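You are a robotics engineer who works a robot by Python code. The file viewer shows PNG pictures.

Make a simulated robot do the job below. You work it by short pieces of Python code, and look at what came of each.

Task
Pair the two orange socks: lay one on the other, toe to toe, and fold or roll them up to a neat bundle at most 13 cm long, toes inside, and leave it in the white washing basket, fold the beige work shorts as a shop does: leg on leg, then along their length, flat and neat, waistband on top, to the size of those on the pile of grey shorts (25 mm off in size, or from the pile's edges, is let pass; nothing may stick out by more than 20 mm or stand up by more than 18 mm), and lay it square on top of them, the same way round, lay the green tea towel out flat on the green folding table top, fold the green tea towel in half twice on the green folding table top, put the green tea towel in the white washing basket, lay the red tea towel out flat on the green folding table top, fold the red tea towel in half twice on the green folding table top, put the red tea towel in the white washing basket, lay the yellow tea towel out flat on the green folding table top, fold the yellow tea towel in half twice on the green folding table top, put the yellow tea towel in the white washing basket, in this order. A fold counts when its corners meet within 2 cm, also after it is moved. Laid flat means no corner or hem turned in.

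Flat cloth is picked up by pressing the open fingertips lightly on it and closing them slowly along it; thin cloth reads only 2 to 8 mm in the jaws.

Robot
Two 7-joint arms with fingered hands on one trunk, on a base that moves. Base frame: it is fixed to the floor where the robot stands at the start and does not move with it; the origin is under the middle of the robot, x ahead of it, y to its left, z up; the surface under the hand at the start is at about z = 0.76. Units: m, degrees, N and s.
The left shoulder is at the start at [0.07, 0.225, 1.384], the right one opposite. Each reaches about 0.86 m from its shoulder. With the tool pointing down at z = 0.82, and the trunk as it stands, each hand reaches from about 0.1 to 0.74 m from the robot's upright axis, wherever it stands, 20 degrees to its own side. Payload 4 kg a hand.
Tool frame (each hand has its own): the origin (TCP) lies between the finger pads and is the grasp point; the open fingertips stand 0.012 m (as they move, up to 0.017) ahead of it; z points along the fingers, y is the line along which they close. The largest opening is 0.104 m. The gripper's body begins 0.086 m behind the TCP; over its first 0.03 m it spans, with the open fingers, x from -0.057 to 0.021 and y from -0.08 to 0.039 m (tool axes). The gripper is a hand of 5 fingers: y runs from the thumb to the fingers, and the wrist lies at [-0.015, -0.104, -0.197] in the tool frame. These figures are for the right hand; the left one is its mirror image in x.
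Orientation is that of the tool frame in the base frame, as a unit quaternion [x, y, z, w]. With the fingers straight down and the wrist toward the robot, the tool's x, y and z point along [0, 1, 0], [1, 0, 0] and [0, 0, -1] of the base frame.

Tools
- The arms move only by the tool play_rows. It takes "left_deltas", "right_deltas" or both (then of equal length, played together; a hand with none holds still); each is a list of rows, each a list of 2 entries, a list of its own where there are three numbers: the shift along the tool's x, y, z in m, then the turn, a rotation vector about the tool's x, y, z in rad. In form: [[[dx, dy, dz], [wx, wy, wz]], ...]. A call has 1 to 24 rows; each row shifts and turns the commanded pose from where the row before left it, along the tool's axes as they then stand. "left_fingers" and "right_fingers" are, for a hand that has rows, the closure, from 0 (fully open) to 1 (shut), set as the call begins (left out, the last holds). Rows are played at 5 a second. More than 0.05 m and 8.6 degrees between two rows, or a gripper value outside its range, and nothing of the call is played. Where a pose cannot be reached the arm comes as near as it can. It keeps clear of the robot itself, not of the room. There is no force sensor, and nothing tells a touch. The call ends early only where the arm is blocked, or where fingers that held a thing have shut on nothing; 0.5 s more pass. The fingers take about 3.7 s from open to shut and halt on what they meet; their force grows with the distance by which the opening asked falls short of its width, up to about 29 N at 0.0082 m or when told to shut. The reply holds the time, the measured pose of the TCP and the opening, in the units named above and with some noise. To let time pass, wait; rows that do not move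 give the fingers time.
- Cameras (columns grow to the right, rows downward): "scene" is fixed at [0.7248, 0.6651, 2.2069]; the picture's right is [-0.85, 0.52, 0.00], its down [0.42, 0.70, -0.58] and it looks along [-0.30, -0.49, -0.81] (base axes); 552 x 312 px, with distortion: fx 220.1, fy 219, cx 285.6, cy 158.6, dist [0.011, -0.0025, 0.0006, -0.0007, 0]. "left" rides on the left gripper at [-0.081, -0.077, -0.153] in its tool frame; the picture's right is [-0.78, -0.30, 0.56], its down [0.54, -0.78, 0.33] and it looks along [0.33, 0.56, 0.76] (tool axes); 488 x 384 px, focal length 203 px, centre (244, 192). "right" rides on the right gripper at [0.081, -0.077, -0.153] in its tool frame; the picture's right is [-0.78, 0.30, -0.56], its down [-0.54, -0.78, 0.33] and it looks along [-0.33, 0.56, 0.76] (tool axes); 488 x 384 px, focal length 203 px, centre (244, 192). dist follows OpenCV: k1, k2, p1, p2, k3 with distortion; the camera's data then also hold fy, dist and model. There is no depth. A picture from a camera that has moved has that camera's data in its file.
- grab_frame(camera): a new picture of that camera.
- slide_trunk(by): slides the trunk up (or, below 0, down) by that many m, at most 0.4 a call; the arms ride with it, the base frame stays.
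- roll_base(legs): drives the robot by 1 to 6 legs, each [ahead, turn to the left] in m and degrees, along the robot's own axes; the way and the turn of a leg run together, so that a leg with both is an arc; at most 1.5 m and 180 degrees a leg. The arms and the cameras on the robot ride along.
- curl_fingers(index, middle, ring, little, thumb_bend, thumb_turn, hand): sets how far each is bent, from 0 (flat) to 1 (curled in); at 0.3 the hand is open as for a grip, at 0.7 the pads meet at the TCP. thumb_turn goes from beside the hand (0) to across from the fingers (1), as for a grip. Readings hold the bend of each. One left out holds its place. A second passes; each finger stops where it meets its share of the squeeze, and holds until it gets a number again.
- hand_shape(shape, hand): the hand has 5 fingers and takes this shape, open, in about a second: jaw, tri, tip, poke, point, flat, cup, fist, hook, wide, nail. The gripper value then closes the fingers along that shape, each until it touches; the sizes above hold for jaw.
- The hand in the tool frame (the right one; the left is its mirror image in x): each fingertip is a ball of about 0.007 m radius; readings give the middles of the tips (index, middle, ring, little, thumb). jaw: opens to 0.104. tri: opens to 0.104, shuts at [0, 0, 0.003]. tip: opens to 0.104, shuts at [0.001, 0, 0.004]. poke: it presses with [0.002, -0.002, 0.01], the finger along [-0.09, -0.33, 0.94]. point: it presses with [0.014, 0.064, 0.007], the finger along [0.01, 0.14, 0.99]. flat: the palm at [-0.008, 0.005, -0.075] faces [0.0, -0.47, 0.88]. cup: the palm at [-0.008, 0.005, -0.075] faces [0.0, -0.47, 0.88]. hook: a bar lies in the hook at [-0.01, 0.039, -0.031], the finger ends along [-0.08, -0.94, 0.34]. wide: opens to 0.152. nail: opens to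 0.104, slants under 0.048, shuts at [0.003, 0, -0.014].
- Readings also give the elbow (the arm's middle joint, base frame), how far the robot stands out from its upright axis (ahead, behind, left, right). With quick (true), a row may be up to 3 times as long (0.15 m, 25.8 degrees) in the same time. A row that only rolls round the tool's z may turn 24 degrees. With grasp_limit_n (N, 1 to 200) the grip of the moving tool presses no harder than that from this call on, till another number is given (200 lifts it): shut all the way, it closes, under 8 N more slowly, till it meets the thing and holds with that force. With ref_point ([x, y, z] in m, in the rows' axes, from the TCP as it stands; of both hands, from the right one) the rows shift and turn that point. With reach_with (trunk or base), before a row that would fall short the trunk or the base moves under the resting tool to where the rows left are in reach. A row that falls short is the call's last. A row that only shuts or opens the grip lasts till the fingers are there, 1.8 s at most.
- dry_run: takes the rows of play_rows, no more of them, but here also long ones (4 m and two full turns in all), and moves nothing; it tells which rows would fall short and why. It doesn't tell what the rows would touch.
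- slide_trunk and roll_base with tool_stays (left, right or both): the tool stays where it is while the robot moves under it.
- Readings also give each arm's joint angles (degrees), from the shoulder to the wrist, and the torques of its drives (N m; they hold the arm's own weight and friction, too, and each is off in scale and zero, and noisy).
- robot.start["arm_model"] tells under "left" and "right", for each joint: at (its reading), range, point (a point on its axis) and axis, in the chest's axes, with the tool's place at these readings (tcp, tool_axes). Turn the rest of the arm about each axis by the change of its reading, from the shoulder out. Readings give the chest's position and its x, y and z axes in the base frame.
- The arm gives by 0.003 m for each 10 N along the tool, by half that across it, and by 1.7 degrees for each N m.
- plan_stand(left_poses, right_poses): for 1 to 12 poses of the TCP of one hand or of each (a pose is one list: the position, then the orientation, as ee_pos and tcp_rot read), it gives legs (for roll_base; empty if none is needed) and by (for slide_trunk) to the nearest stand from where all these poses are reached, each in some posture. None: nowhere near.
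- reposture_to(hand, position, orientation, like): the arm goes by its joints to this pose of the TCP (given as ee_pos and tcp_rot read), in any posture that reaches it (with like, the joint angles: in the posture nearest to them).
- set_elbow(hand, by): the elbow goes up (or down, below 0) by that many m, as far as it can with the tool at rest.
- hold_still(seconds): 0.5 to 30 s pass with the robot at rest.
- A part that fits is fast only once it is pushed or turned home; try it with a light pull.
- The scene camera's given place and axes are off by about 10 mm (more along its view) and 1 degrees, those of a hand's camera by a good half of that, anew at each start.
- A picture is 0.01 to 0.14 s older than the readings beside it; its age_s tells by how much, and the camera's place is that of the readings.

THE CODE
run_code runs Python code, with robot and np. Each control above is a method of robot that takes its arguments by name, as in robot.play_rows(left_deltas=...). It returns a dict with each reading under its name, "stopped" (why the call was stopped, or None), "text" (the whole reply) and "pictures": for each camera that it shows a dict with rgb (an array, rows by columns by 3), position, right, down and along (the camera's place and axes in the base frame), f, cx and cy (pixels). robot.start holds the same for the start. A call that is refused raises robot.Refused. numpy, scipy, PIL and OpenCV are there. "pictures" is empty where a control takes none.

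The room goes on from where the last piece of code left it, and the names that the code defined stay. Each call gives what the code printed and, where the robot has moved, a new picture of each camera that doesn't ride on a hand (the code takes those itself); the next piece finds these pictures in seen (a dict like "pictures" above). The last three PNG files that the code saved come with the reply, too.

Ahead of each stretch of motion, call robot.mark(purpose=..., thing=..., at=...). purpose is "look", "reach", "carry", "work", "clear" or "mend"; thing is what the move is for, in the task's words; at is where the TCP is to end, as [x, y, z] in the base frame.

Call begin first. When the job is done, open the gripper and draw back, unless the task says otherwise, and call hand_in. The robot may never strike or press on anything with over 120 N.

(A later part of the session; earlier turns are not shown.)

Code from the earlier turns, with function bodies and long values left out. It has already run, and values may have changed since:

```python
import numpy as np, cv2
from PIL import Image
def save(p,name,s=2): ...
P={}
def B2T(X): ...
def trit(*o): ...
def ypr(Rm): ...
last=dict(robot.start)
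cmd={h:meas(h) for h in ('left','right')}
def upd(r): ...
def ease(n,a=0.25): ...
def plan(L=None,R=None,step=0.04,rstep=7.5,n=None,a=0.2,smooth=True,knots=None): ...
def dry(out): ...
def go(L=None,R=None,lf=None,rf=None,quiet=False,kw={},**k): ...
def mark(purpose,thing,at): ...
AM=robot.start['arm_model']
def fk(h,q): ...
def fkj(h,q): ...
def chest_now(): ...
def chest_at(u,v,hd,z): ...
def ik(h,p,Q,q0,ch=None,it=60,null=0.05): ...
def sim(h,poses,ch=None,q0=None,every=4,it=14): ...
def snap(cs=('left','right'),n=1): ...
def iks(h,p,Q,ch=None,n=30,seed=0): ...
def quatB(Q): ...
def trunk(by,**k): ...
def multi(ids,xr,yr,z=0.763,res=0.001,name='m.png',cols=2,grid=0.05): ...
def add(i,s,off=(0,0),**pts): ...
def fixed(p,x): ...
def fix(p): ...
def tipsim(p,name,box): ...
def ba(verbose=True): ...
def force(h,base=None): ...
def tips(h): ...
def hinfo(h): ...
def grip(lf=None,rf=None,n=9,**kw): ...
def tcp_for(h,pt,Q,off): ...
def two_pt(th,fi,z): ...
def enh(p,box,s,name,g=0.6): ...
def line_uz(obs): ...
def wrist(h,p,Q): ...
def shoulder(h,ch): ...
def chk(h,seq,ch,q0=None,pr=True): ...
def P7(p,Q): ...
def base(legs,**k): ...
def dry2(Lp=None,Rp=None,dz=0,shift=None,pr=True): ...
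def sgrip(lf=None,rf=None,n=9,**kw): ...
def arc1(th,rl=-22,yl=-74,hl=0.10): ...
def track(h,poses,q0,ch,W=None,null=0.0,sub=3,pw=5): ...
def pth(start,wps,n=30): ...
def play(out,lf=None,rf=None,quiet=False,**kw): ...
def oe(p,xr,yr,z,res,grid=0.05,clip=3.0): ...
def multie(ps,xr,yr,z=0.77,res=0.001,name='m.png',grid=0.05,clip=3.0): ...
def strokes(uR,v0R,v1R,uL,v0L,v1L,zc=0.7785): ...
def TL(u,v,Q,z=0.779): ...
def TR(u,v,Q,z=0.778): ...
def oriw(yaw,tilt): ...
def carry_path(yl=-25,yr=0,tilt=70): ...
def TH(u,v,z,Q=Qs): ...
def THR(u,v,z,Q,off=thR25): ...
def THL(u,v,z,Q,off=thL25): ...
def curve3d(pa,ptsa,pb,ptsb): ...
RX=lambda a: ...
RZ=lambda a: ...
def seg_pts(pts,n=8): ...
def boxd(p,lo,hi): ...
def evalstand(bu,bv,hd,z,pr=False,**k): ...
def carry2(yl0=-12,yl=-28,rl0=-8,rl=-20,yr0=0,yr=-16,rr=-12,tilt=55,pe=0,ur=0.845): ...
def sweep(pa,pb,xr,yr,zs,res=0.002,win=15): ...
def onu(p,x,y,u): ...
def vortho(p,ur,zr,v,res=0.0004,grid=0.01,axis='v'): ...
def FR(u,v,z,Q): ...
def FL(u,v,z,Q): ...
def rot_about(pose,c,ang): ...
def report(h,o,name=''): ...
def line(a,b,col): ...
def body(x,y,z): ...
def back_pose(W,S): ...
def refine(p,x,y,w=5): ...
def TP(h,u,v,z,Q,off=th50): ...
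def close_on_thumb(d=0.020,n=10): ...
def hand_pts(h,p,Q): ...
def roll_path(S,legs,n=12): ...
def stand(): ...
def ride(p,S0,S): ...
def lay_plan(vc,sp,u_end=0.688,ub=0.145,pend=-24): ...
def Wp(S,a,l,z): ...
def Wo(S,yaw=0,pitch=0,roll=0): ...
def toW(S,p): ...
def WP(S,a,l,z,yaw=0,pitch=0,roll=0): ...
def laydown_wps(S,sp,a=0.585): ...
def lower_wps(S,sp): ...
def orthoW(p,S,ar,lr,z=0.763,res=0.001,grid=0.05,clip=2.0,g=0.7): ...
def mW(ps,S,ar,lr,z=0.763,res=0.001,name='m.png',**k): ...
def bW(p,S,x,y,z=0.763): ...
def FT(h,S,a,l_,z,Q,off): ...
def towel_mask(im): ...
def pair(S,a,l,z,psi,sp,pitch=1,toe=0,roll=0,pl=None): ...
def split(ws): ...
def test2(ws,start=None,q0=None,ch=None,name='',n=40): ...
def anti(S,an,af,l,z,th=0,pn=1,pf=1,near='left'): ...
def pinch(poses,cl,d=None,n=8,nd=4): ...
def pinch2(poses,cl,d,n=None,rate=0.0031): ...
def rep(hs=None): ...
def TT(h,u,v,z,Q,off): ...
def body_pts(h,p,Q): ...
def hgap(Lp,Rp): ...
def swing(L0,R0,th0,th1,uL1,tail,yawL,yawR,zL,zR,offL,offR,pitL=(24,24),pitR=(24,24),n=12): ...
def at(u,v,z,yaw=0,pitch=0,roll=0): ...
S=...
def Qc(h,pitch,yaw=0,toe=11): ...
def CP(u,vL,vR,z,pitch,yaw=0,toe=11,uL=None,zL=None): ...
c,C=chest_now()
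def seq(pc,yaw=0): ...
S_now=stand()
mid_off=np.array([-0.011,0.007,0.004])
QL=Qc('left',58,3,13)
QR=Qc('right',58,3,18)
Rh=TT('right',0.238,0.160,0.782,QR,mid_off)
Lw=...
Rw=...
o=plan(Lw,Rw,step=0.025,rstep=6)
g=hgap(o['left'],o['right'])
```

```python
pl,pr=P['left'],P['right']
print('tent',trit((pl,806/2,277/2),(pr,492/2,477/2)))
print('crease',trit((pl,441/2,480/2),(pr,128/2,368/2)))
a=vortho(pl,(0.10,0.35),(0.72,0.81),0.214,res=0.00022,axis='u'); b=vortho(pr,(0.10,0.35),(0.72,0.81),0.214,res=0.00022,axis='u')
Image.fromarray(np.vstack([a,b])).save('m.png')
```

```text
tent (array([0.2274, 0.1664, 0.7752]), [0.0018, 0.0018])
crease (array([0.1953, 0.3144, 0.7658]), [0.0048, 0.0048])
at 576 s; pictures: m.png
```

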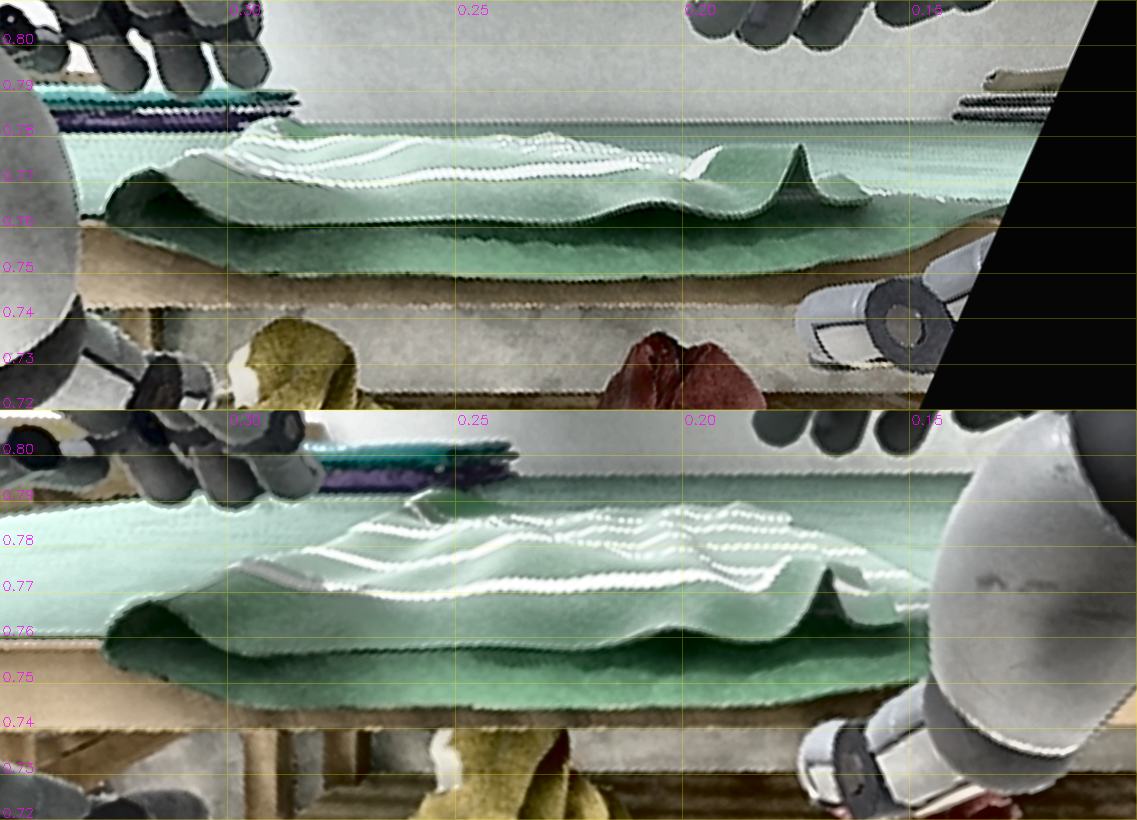

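```python
Rh=TT('right',0.238,0.156,0.770,QR,mid_off); print(Rh[0])
n=12
Rp=plan(R=[Rh],n=4)['right']; Rp=Rp+[Rp[-1]]*(n-4)
try: play({'left':[cmd['left']]*n,'right':Rp},lf=1.0)
except RuntimeError as e: print(e)
r=upd(robot.curl_fingers(middle=0.7,hand='right'))
hinfo('right'); hinfo('left'); rep(); print(last['left_finger_gap'])
snap(n=2); pl,pr=P['left'],P['right']
a=vortho(pl,(0.10,0.35),(0.72,0.81),0.222,res=0.00022,axis='u'); b=vortho(pr,(0.10,0.35),(0.72,0.81),0.222,res=0.00022,axis='u')
Image.fromarray(np.vstack([a,b])).save('m.png')
```

```text
[0.2277 0.1647 0.7749]
left T [0.2226 0.3088 0.7655] ypr [  3.2  58.2 -13.2] err mm [ 0.1 -0.2  2. ] gap 0.0 elbow [0.047 0.612 0.948] q [23.8, 25.2, -110.5, 90.3, -77.2, -95.7, 126.8]
right T [0.2282 0.1652 0.7746] ypr [ 2.8 57.7 18.1] err mm [ 0.5  0.5 -0.3] gap 0.0664 elbow [-0.234  0.011  0.946] q [-33.3, 5.5, -12.7, 95.9, -6.7, 33.7, 13.1]
 t 578.5 base [-0.074, 0.2837, -14.1] chest [-0.1402  0.2626  1.2315] stopped None
right tips tool [[0.0067, 0.041, 0.0041], [-0.0115, 0.0076, 0.0038], [-0.0279, 0.0417, 0.0001], [-0.042, 0.042, -0.0122], [0.0002, -0.0424, 0.0027]] bend [0.44, 0.69, 0.44, 0.45, 0.45, 0.99] 
   tip bottom z [0.8015 0.7704 0.7984 0.8025 0.7306] tau [-2.04, 0.16, -0.05, 9.83, 0.01, 1.52, 0.04]
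left tips tool [[-0.0059, 0.0055, 0.005], [0.0112, 0.0082, 0.0056], [0.0267, 0.0032, -0.0006], [0.0427, 0.0423, -0.0117], [0.0013, -0.0094, 0.0028]] bend [0.68, 0.68, 0.71, 0.45, 0.7, 1.0] 
   tip bottom z [0.7624 0.7622 0.7592 0.7961 0.7499] tau [4.01, 1.99, 1.07, 3.34, 0.32, 0.2, -0.01]
left F [ 0.4 -0.8 -6.7] dz mm 3.0 [[0.2291, 0.3017, 0.7694], [0.2335, 0.3184, 0.7692], [0.2205, 0.3087, 0.7569]]
right F [-0.1 -0.4 -0.3] dz mm -0.1 [[0.2511, 0.1739, 0.8085], [0.2387, 0.1559, 0.7774], [0.2075, 0.1652, 0.7376]]
0.0
at 580 s; pictures: scene, m.png
```

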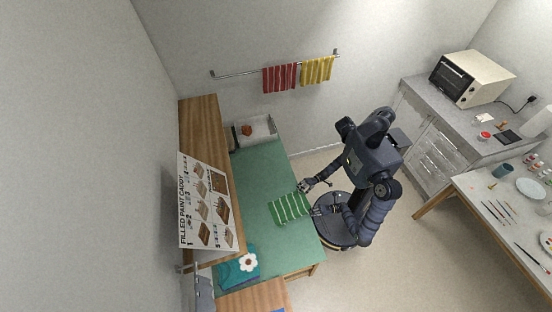

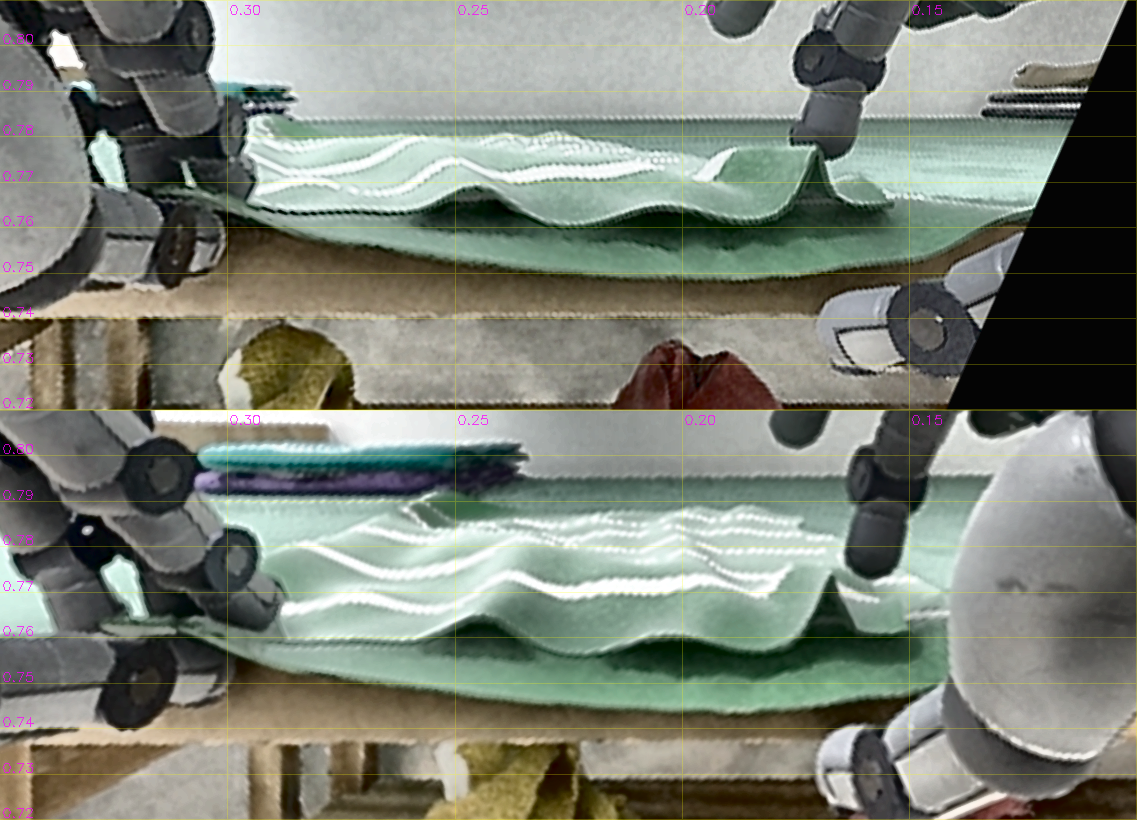

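```python
mark('work','green tea towel',[0.226,0.14,0.766])
p1=TT('right',0.238,0.1555,0.7605,QR,mid_off)
QR2=Qc('right',58,3,14)
p2=TT('right',0.238,0.133,0.7605,QR2,mid_off)
o=plan(R=[p1],n=3)['right']+pth(p1,[p2],6)
play({'right':o}); rep()
def front(u=0.222,vr=(0.09,0.34)):
    snap(n=2); pl,pr=P['left'],P['right']
    a=vortho(pl,vr,(0.72,0.81),u,res=0.00022,axis='u'); b=vortho(pr,vr,(0.72,0.81),u,res=0.00022,axis='u')
    Image.fromarray(np.vstack([a,b])).save('m.png')
front(); save(P['left'],'l.png',2)
```

```text
right T [0.2285 0.1428 0.7653] ypr [ 2.9 57.9 14. ] err mm [0.3 0.6 0.3] gap 0.068 elbow [-0.236  0.016  0.947] q [-33.8, 4.3, -9.8, 94.4, -6.3, 35.2, 11.0]
 t 582.1 base [-0.074, 0.2837, -14.1] chest [-0.1404  0.2626  1.2315] stopped None
left F [ 1.9 -0.9 -6. ] dz mm 2.6 [[0.2255, 0.3008, 0.7662], [0.2345, 0.3196, 0.7698], [0.2211, 0.3128, 0.7569]]
right F [-1.4 -1.1 -0.3] dz mm 0.3 [[0.2519, 0.1514, 0.7988], [0.2384, 0.1341, 0.7681], [0.2081, 0.1426, 0.728]]
at 582 s; pictures: scene, m.png, l.png
```

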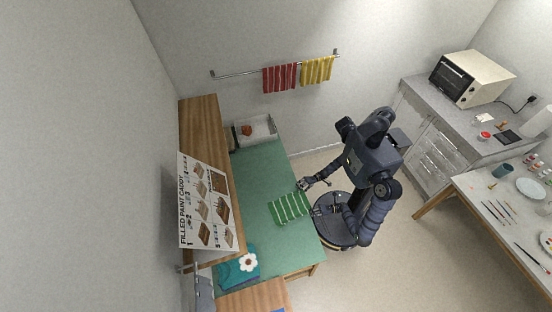

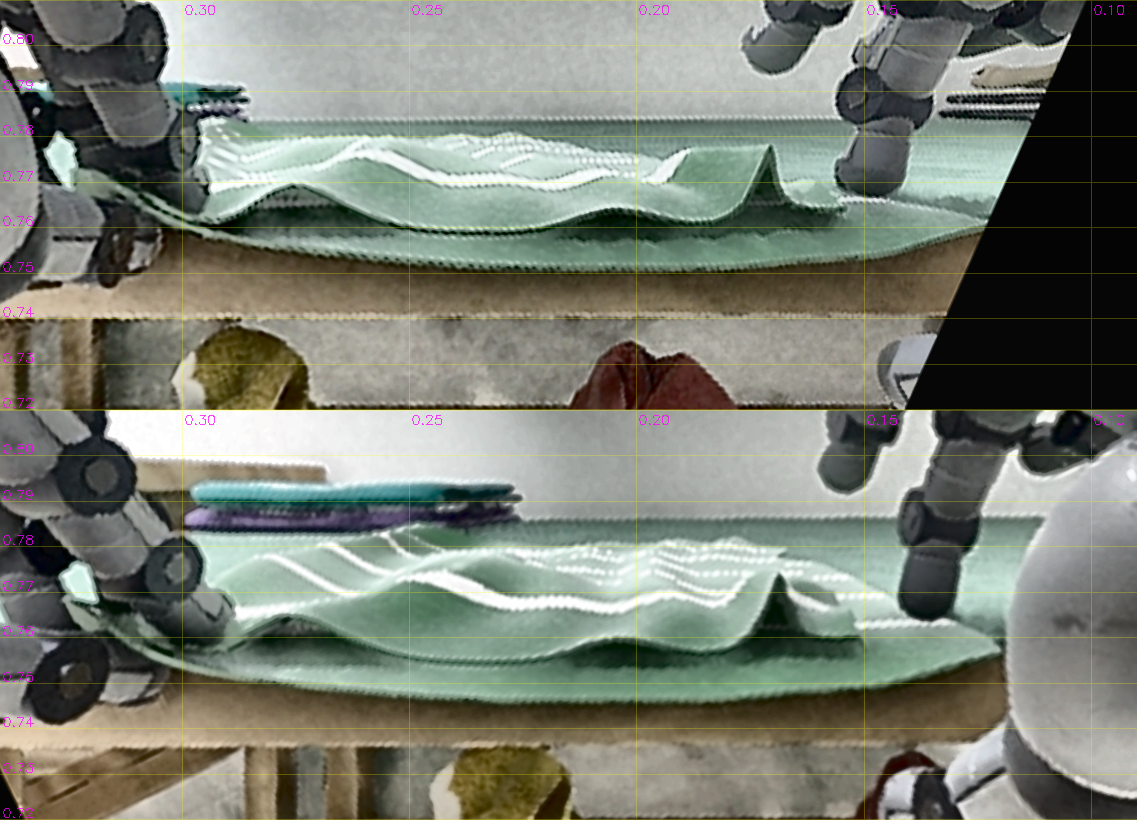

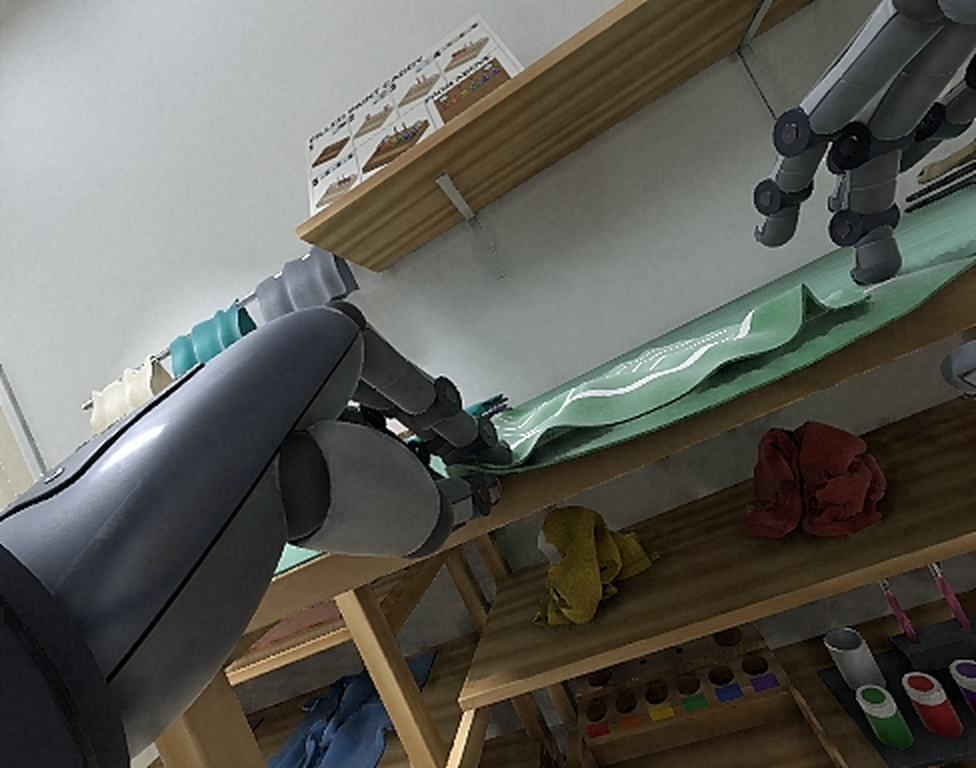

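```python
mark('mend','green tea towel',[0.227,0.166,0.762])
wps=[TT('right',0.238,0.146,0.770,QR,mid_off),TT('right',0.238,0.158,0.767,QR,mid_off),TT('right',0.238,0.158,0.757,QR,mid_off)]
go(R=wps,n=6); rep(); hinfo('right')
front()
```

```text
right T [0.2275 0.1667 0.7631] ypr [ 2.7 58.2 18.2] err mm [-0.2 -0.   1.2] gap 0.068 elbow [-0.228  0.012  0.943] q [-32.1, 5.1, -12.9, 92.5, -6.5, 36.3, 12.6]
 t 583.8 base [-0.074, 0.2837, -14.1] chest [-0.1407  0.2625  1.2316] stopped None
left F [ 2.  -1.2 -6.2] dz mm 2.6 [[0.2255, 0.3008, 0.7662], [0.2345, 0.3196, 0.7698], [0.2211, 0.3128, 0.7569]]
right F [ 3.2  0.8 -5.2] dz mm 1.2 [[0.2502, 0.1754, 0.797], [0.2381, 0.1579, 0.7661], [0.2073, 0.1667, 0.7257]]
right tips tool [[0.0067, 0.041, 0.0041], [-0.011, 0.0079, 0.0038], [-0.0279, 0.0417, 0.0001], [-0.042, 0.042, -0.0122], [0.0002, -0.0424, 0.0027]] bend [0.44, 0.69, 0.44, 0.45, 0.45, 0.99] 
   tip bottom z [0.79   0.7591 0.7869 0.791  0.7187] tau [-1.88, 0.01, 0.12, 7.83, 0.01, 0.89, 0.01]
at 584 s; pictures: scene, m.png
```

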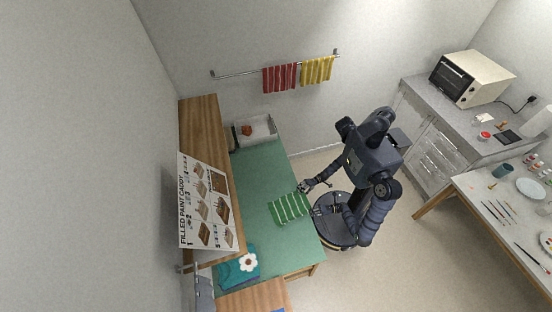

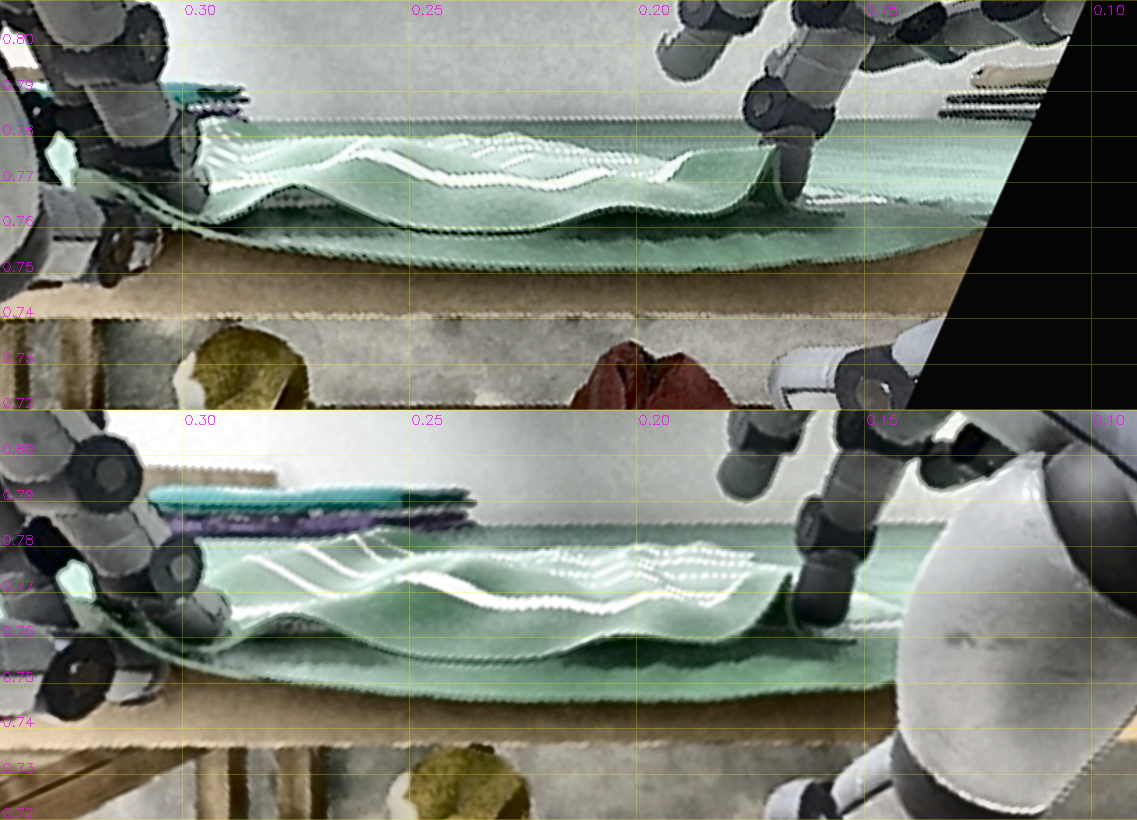

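```python
mark('work','green tea towel',[0.227,0.143,0.762])
p2=TT('right',0.238,0.134,0.757,QR2,mid_off)
go(R=[p2],n=7); rep()
front(); save(P['right'],'r.png',2)
```

```text
right T [0.2281 0.1439 0.7622] ypr [ 3.  57.8 14.3] err mm [-0.1  0.7  0.7] gap 0.068 elbow [-0.235  0.014  0.946] q [-33.5, 4.6, -10.2, 93.6, -6.1, 35.6, 11.0]
 t 585.3 base [-0.074, 0.2837, -14.1] chest [-0.1405  0.2625  1.2315] stopped None
left F [ 1.1 -0.3 -5.3] dz mm 2.6 [[0.2255, 0.3008, 0.7662], [0.2345, 0.3196, 0.7698], [0.2211, 0.3128, 0.7569]]
right F [-0.3 -1.2 -4.4] dz mm 0.7 [[0.2515, 0.1526, 0.7957], [0.2401, 0.1361, 0.7668], [0.2077, 0.1437, 0.725]]
at 585 s; pictures: scene, m.png, r.png
```

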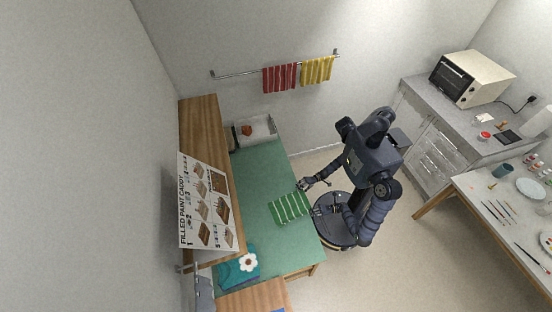

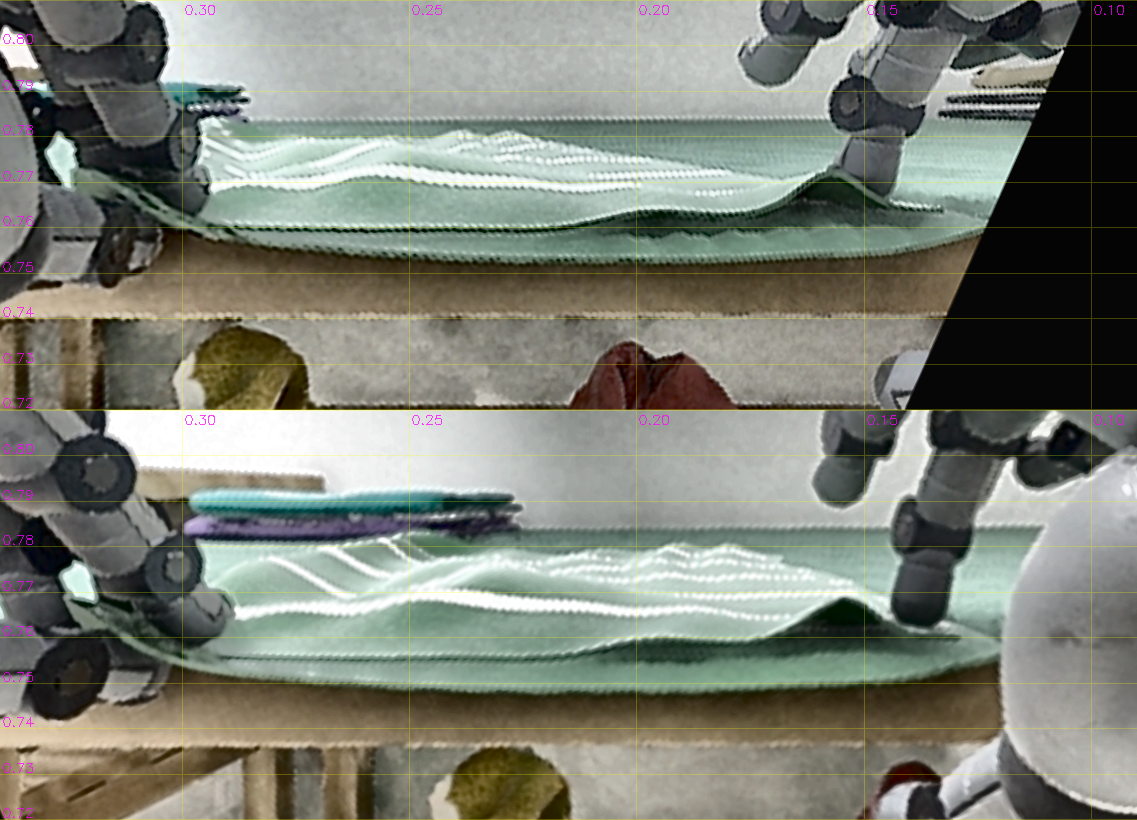

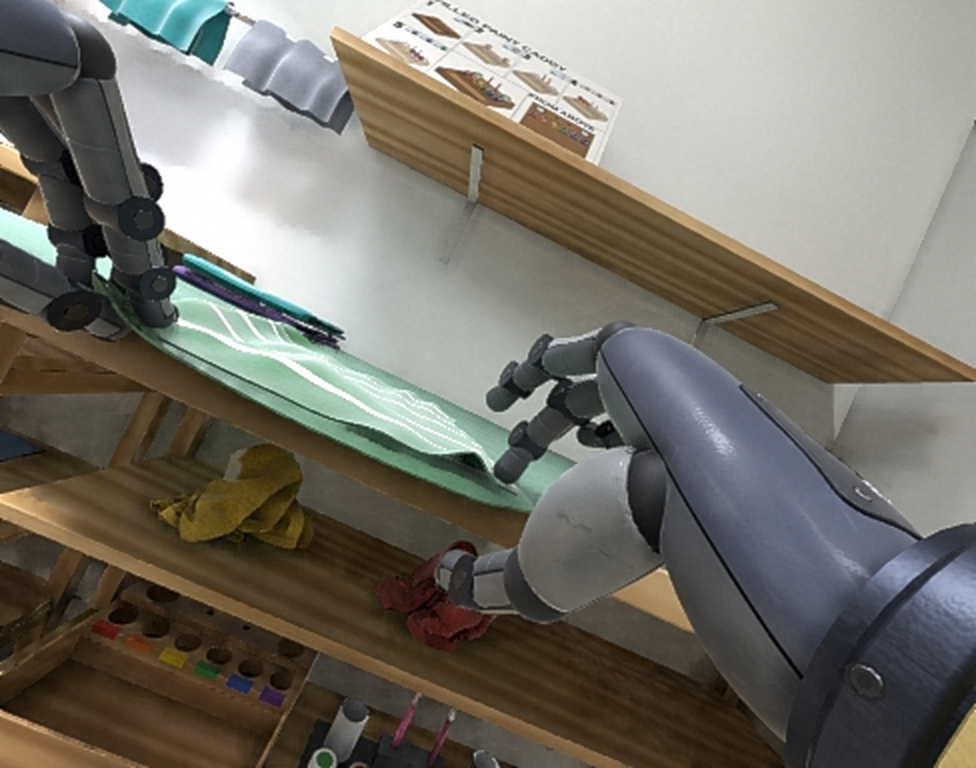

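```python
p3=(np.array([0.2225,0.138,0.7620]),QR2)
go(R=[p3],n=3); rep()
r=upd(robot.curl_fingers(index=0.78,middle=0.76,thumb_bend=0.78,hand='right'))
hinfo('right'); rep(); print(last['right_finger_gap'])
front(); save(P['right'],'r.png',2)
```

```text
right T [0.223  0.1383 0.7628] ypr [ 2.7 57.8 14.4] err mm [0.5 0.3 0.8] gap 0.068 elbow [-0.239  0.012  0.949] q [-34.4, 5.0, -9.7, 94.2, -5.8, 36.1, 11.2]
 t 586.2 base [-0.074, 0.2837, -14.1] chest [-0.1404  0.2625  1.2315] stopped None
left F [ 1.2 -0.2 -5.5] dz mm 2.6 [[0.2255, 0.3008, 0.7662], [0.2345, 0.3196, 0.7698], [0.2211, 0.3128, 0.7569]]
right F [-1.7 -1.3 -1.3] dz mm 0.8 [[0.2464, 0.1469, 0.7963], [0.2346, 0.1297, 0.766], [0.2025, 0.1382, 0.7256]]
right tips tool [[0.0054, 0.0097, 0.0001], [-0.0095, 0.0044, -0.0002], [-0.0279, 0.0417, 0.0001], [-0.042, 0.042, -0.0122], [0.0043, -0.0055, 0.0019]] bend [0.71, 0.72, 0.44, 0.45, 0.71, 1.0] 
   tip bottom z [0.7661 0.7598 0.7889 0.7936 0.7521] tau [-4.1, 0.48, 0.07, 7.09, -0.02, 0.59, 0.01]
left F [ 0.9  0.2 -4.8] dz mm 2.6 [[0.2255, 0.3007, 0.7662], [0.2345, 0.3195, 0.7698], [0.2212, 0.3127, 0.7569]]
right F [-1.4 -0.5 -5.3] dz mm 2.2 [[0.2275, 0.1439, 0.7731], [0.2282, 0.1294, 0.7668], [0.2212, 0.1429, 0.7591]]
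0.0
at 588 s; pictures: scene, m.png, r.png
```

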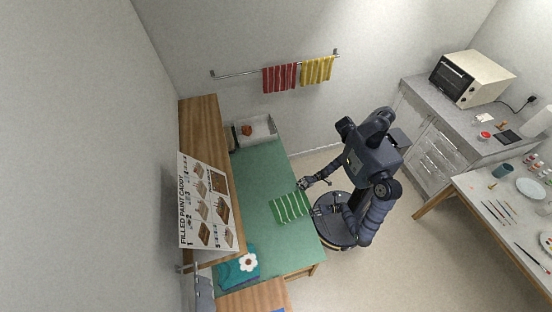

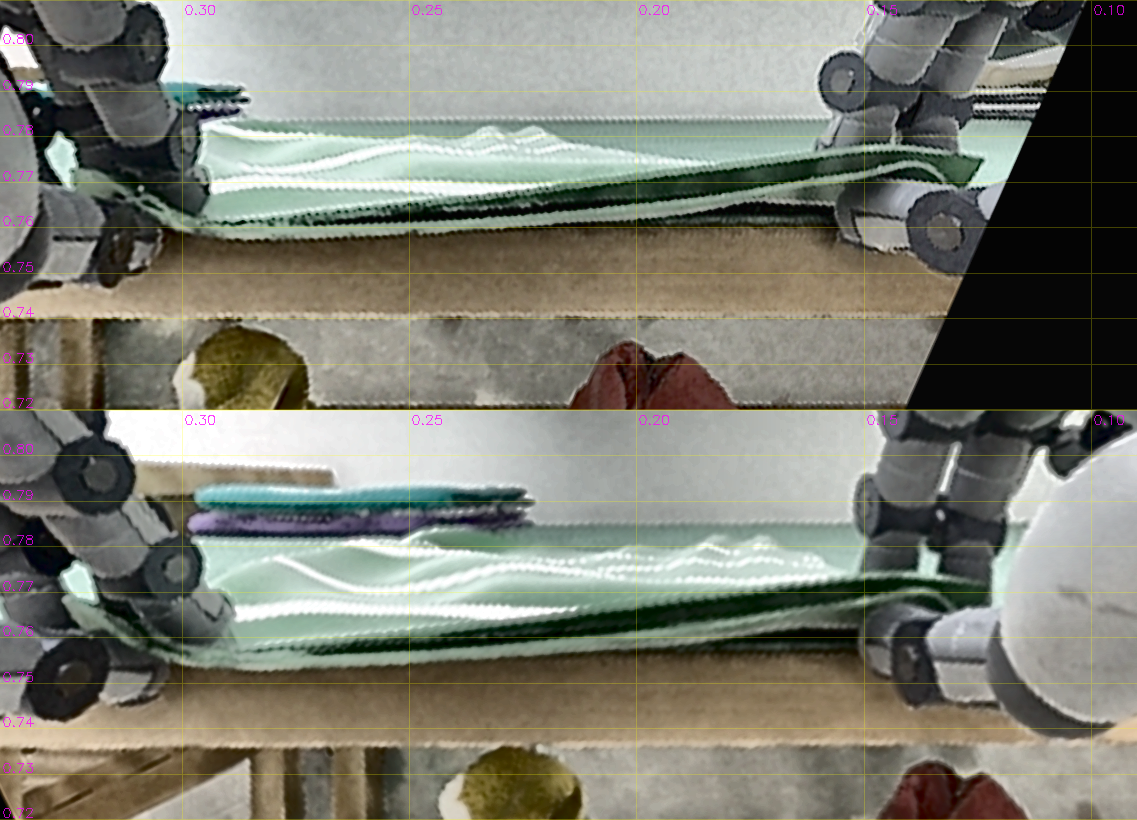

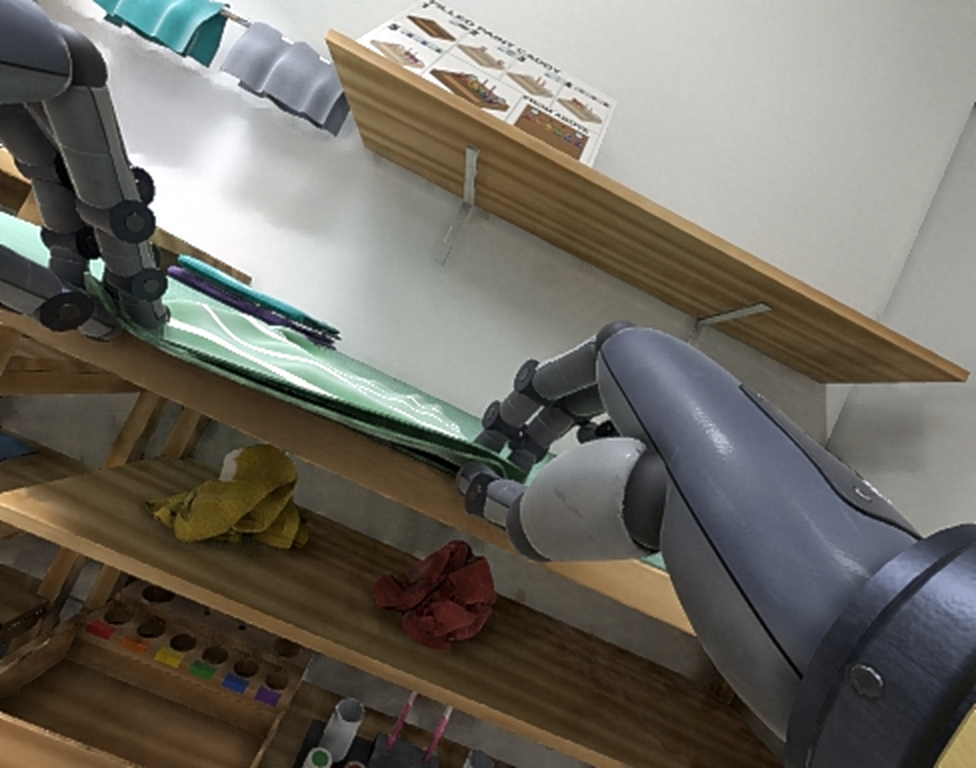

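```python
mark('work','green tea towel',[0.47,0.337,0.785])
def F2(u,dv,z,pitch,du=0.0): return ((np.array([u,0.3085+dv,z]),Qc('left',pitch,3,13)),(np.array([u+du,0.1395+dv,z]),Qc('right',pitch,3,14)))
ws=[F2(0.226,0.0,0.780,55),F2(0.275,0.006,0.833,36),F2(0.338,0.013,0.878,12,0.002),F2(0.39,0.019,0.858,-8,0.004),F2(0.44,0.025,0.815,-22,0.006)]
Lw,Rw=split(ws); o=plan(Lw,Rw,step=0.022,rstep=6); g=hgap(o['left'],o['right']); print(len(o['left']),'gap',g)
if g>0.025 and dry2(o['left'],o['right']):
    play(o)
    snap(n=3); mW([P['left'],P['right']],S,(0.25,0.56),(0.06,0.42),res=0.0006); save(P['left'],'l.png',2); save(P['right'],'r.png',2)
    print(last['left_finger_gap'],last['right_finger_gap']); hinfo('left'); hinfo('right')
```

```text
20 gap 0.04020737153656697
   every row is in reach
left T [0.4407 0.3335 0.8147] ypr [  2.9 -21.9 -13.3] err mm [ 0.7 -0.  -0.3] gap 0.0 elbow [0.201 0.613 1.09 ] q [61.9, 25.7, -81.4, 75.5, 59.7, -62.0, 61.6]
right T [0.4468 0.1649 0.8148] ypr [  3.  -22.   14.1] err mm [ 0.8  0.4 -0.2] gap 0.0 elbow [ 0.142 -0.022  0.984] q [37.5, 12.2, -30.7, 73.3, 32.2, -82.6, 29.5]
 t 592.0 base [-0.074, 0.2837, -14.1] chest [-0.1396  0.2624  1.2315] stopped None
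0.0 0.0
left tips tool [[-0.0084, 0.0026, 0.0038], [0.0101, 0.0065, 0.0045], [0.0271, 0.001, -0.0009], [0.0418, 0.0223, -0.0119], [0.0045, -0.0066, 0.002]] bend [0.7, 0.69, 0.72, 0.6, 0.7, 1.0] 
   tip bottom z [0.8051 0.799  0.8023 0.8012 0.8074] tau [18.0, 1.3, 6.14, 3.0, -0.2, 0.42, 0.09]
right tips tool [[0.0079, 0.0091, 0.0004], [-0.0107, -0.0037, -0.0072], [-0.0279, 0.0417, 0.0001], [-0.042, 0.042, -0.0122], [0.0061, -0.0049, 0.0019]] bend [0.71, 0.76, 0.44, 0.45, 0.66, 0.99] 
   tip bottom z [0.8058 0.8132 0.7858 0.7935 0.8093] tau [16.33, 0.75, 2.84, 9.53, -0.06, 0.77, 0.09]
at 592 s; pictures: scene, m.png, l.png, r.png
```

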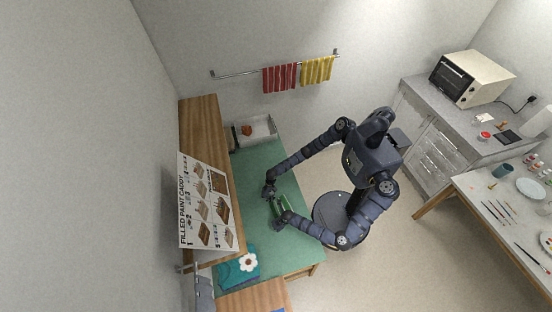

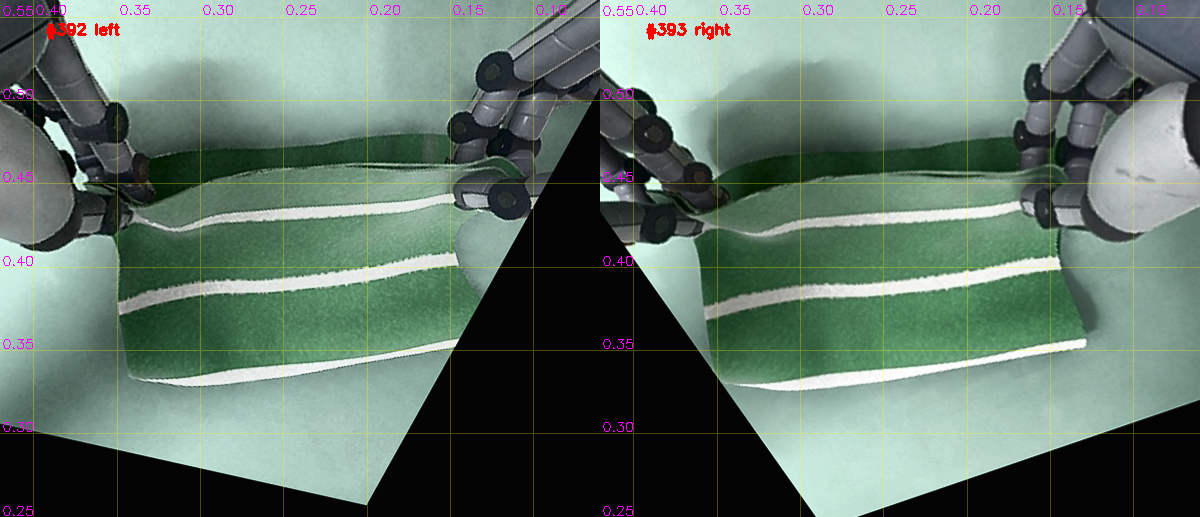

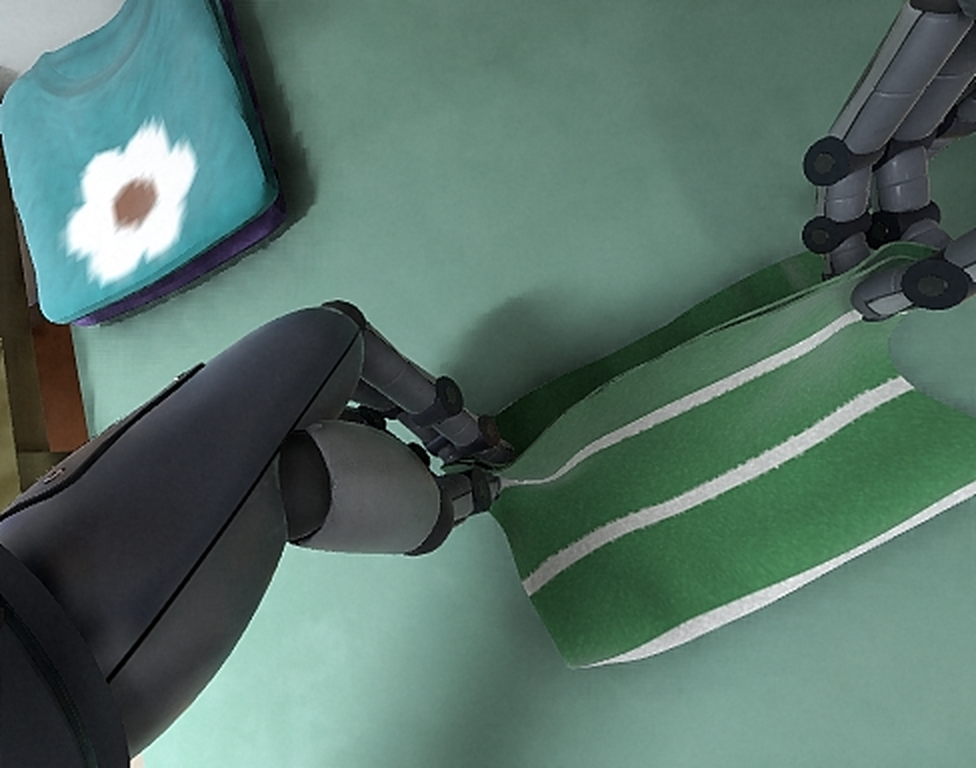

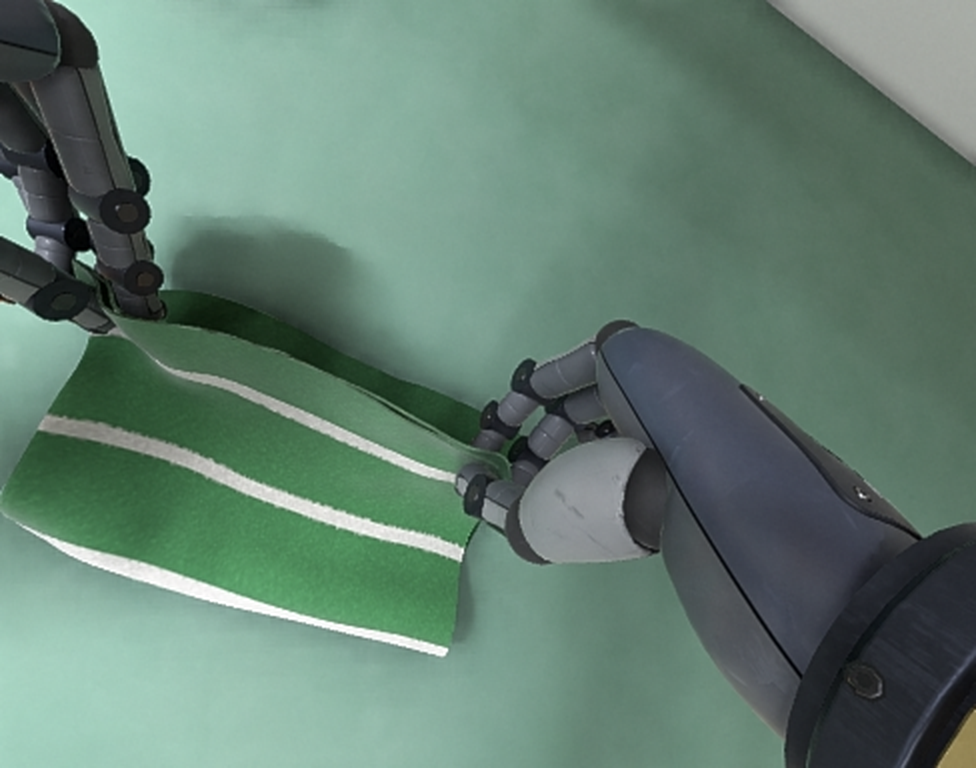

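```python
pl,pr=P['left'],P['right']
print('held corner R',trit((pl,938/2,248/2),(pr,511/2,470/2)))
print('cams',B2T(pl['position']),B2T(pr['position']))
r=upd(robot.curl_fingers(ring=0.68,little=0.68,hand='right'))
Lw=[(np.array([0.448,0.3335,0.787]),Qc('left',-20,3,13))]; Rw=[(np.array([0.461,0.166,0.783]),Qc('right',-20,3,14))]
go(Lw,Rw,n=5)
snap(n=3); mW([P['left'],P['right']],S,(0.28,0.54),(0.08,0.42),z=0.768,res=0.0005); hinfo('left'); hinfo('right')
```

```text
held corner R (array([0.4509, 0.1601, 0.8297]), [0.0013, 0.0013])
cams [0.4357 0.2883 0.9863] [0.4413 0.2084 0.9981]
left T [0.448  0.3334 0.7868] ypr [  2.8 -20.1 -13.2] err mm [ 0.  -0.1 -0.2] gap 0.0 elbow [0.198 0.604 1.078] q [59.7, 23.9, -81.9, 71.4, 57.0, -58.0, 60.7]
right T [0.4617 0.1662 0.7823] ypr [  3.2 -20.1  14.4] err mm [ 0.7  0.2 -0.7] gap 0.0 elbow [ 0.143 -0.013  0.983] q [37.5, 10.6, -31.1, 66.3, 31.1, -75.0, 26.5]
 t 594.8 base [-0.074, 0.2837, -14.1] chest [-0.1396  0.2625  1.2315] stopped None
left tips tool [[-0.0084, 0.0026, 0.0038], [0.0101, 0.0065, 0.0045], [0.0271, 0.001, -0.0009], [0.0418, 0.0223, -0.0119], [0.0045, -0.0066, 0.002]] bend [0.7, 0.69, 0.72, 0.6, 0.7, 1.0] 
   tip bottom z [0.7772 0.7713 0.7745 0.7741 0.7793] tau [18.29, 0.85, 6.07, 2.66, -0.17, 0.34, 0.11]
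right tips tool [[0.0079, 0.0091, 0.0004], [-0.0107, -0.0037, -0.0072], [-0.0284, 0.01, 0.0003], [-0.0427, 0.0133, -0.012], [0.006, -0.0056, 0.0012]] bend [0.71, 0.76, 0.68, 0.68, 0.69, 0.99] 
   tip bottom z [0.7736 0.7806 0.765  0.7717 0.7775] tau [16.75, 0.6, 2.52, 9.34, -0.04, 0.82, -0.01]
at 595 s; pictures: scene, m.png
```

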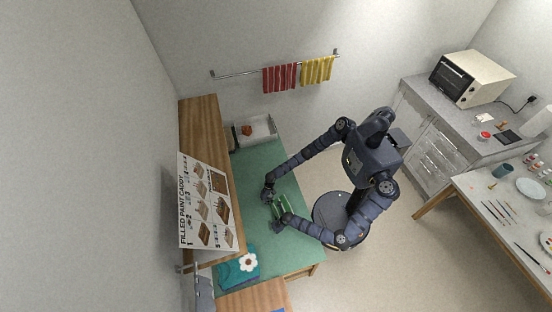

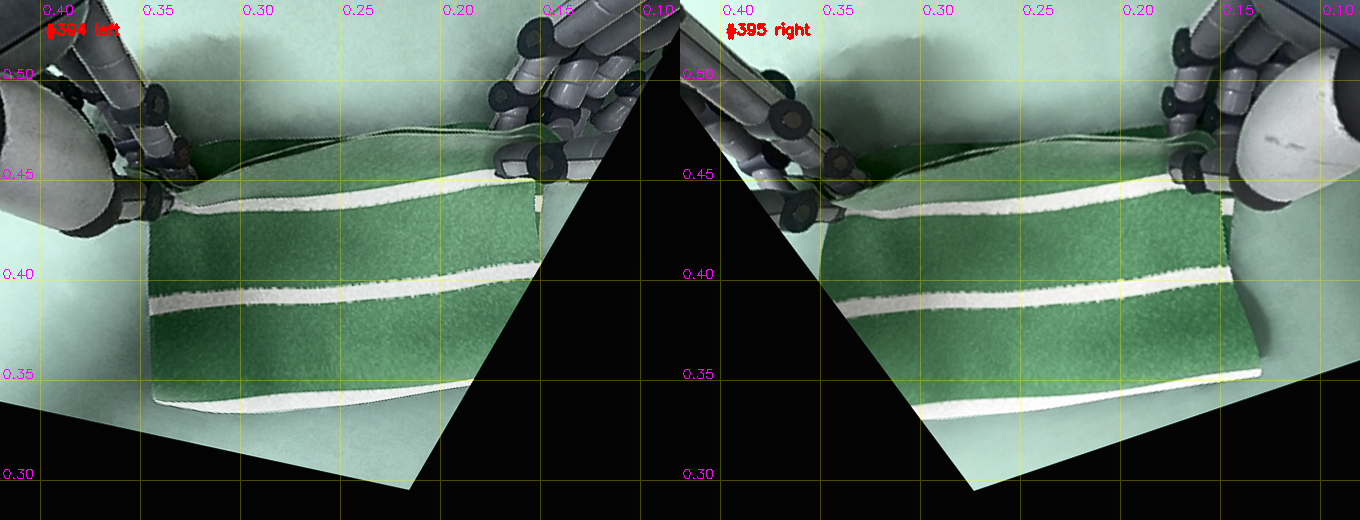

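```python
Lw=[(np.array([0.441,0.3335,0.792]),Qc('left',-16,3,13))]; Rw=[(np.array([0.448,0.165,0.790]),Qc('right',-16,3,14))]
go(Lw,Rw,n=4)
snap(n=3); mW([P['left'],P['right']],S,(0.28,0.54),(0.08,0.42),z=0.768,res=0.0005)
```

```text
left T [0.4414 0.3334 0.7915] ypr [  3.1 -15.9 -12.8] err mm [ 0.4 -0.1 -0.5] gap 0.0 elbow [0.192 0.616 1.076] q [58.9, 26.4, -82.6, 77.8, 50.3, -57.3, 66.6]
right T [0.449  0.1647 0.7893] ypr [  3.  -16.1  14. ] err mm [ 1.  -0.3 -0.7] gap 0.0 elbow [ 0.121 -0.027  0.97 ] q [33.1, 13.1, -31.1, 75.4, 28.8, -74.5, 29.1]
 t 596.3 base [-0.074, 0.2837, -14.1] chest [-0.1396  0.2624  1.2315] stopped None
at 596 s; pictures: scene, m.png
```

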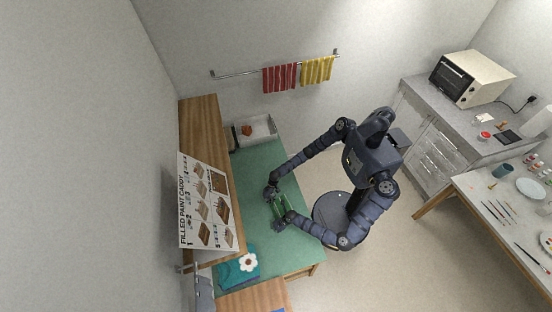

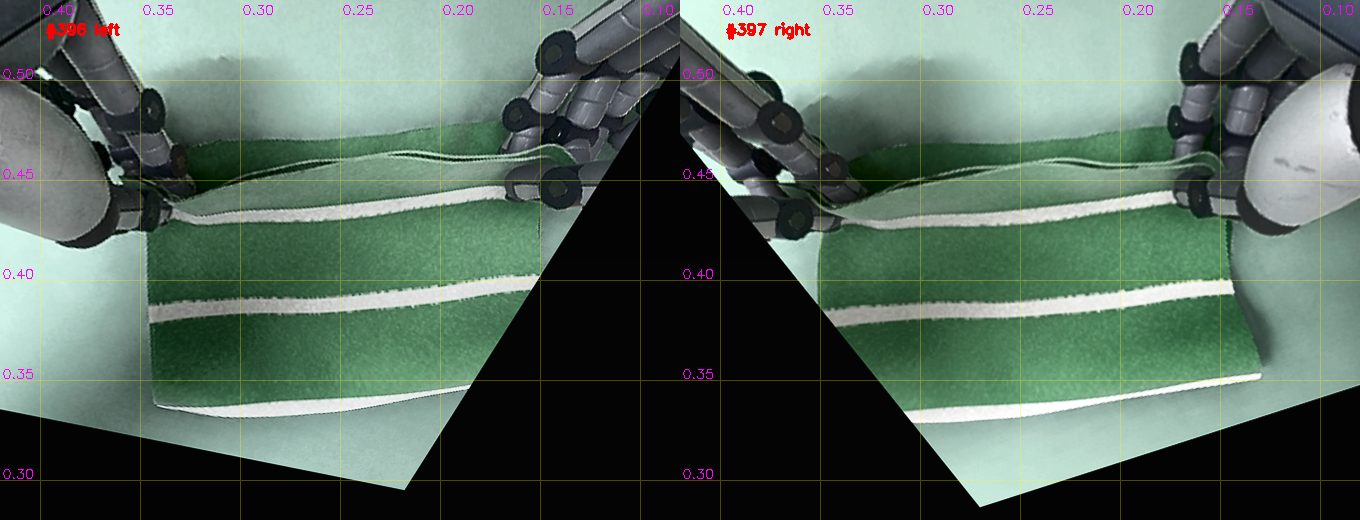

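```python
mark('clear','green tea towel',[0.44,0.34,0.85])
Lw=[(np.array([0.445,0.3335,0.797]),Qc('left',-10,3,13))]; Rw=[(np.array([0.452,0.165,0.795]),Qc('right',-10,3,14))]
try: go(Lw,Rw,n=7,lf=0.55,rf=0.55)
except RuntimeError as e: print(e)
snap(n=2); mW([P['left'],P['right']],S,(0.28,0.54),(0.08,0.42),z=0.768,res=0.0005); hinfo('left'); hinfo('right')
```

```text
left T [0.4449 0.3331 0.7969] ypr [  3.  -10.1 -13.2] err mm [-0.1 -0.4 -0.1] gap 0.0466 elbow [0.185 0.626 1.073] q [57.7, 28.2, -82.7, 82.3, 42.2, -55.5, 71.8]
right T [0.453  0.1649 0.7946] ypr [  3.1 -10.1  14.2] err mm [ 1.  -0.1 -0.4] gap 0.0464 elbow [ 0.108 -0.034  0.962] q [30.2, 14.4, -30.9, 80.1, 26.3, -70.0, 29.8]
 t 598.0 base [-0.074, 0.2837, -14.1] chest [-0.1397  0.2626  1.2315] stopped None
left tips tool [[-0.006, 0.0313, 0.0045], [0.0117, 0.0295, 0.0042], [0.0275, 0.0305, 0.0002], [0.0418, 0.033, -0.012], [-0.0001, -0.0319, 0.0026]] bend [0.52, 0.52, 0.52, 0.52, 0.52, 1.0] 
   tip bottom z [0.7815 0.7781 0.7782 0.7862 0.793 ] tau [17.07, 1.52, 6.45, 2.67, -0.26, 0.42, 0.01]
right tips tool [[0.0063, 0.0298, 0.004], [-0.0109, 0.0307, 0.0037], [-0.0268, 0.0312, 0.001], [-0.0427, 0.0329, -0.0121], [0.0004, -0.0304, 0.0028]] bend [0.52, 0.52, 0.52, 0.52, 0.52, 1.0] 
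   tip bottom z [0.7801 0.776  0.7747 0.783  0.7904] tau [14.75, 0.73, 2.84, 9.83, -0.08, 1.03, 0.02]
at 598 s; pictures: scene, m.png
```

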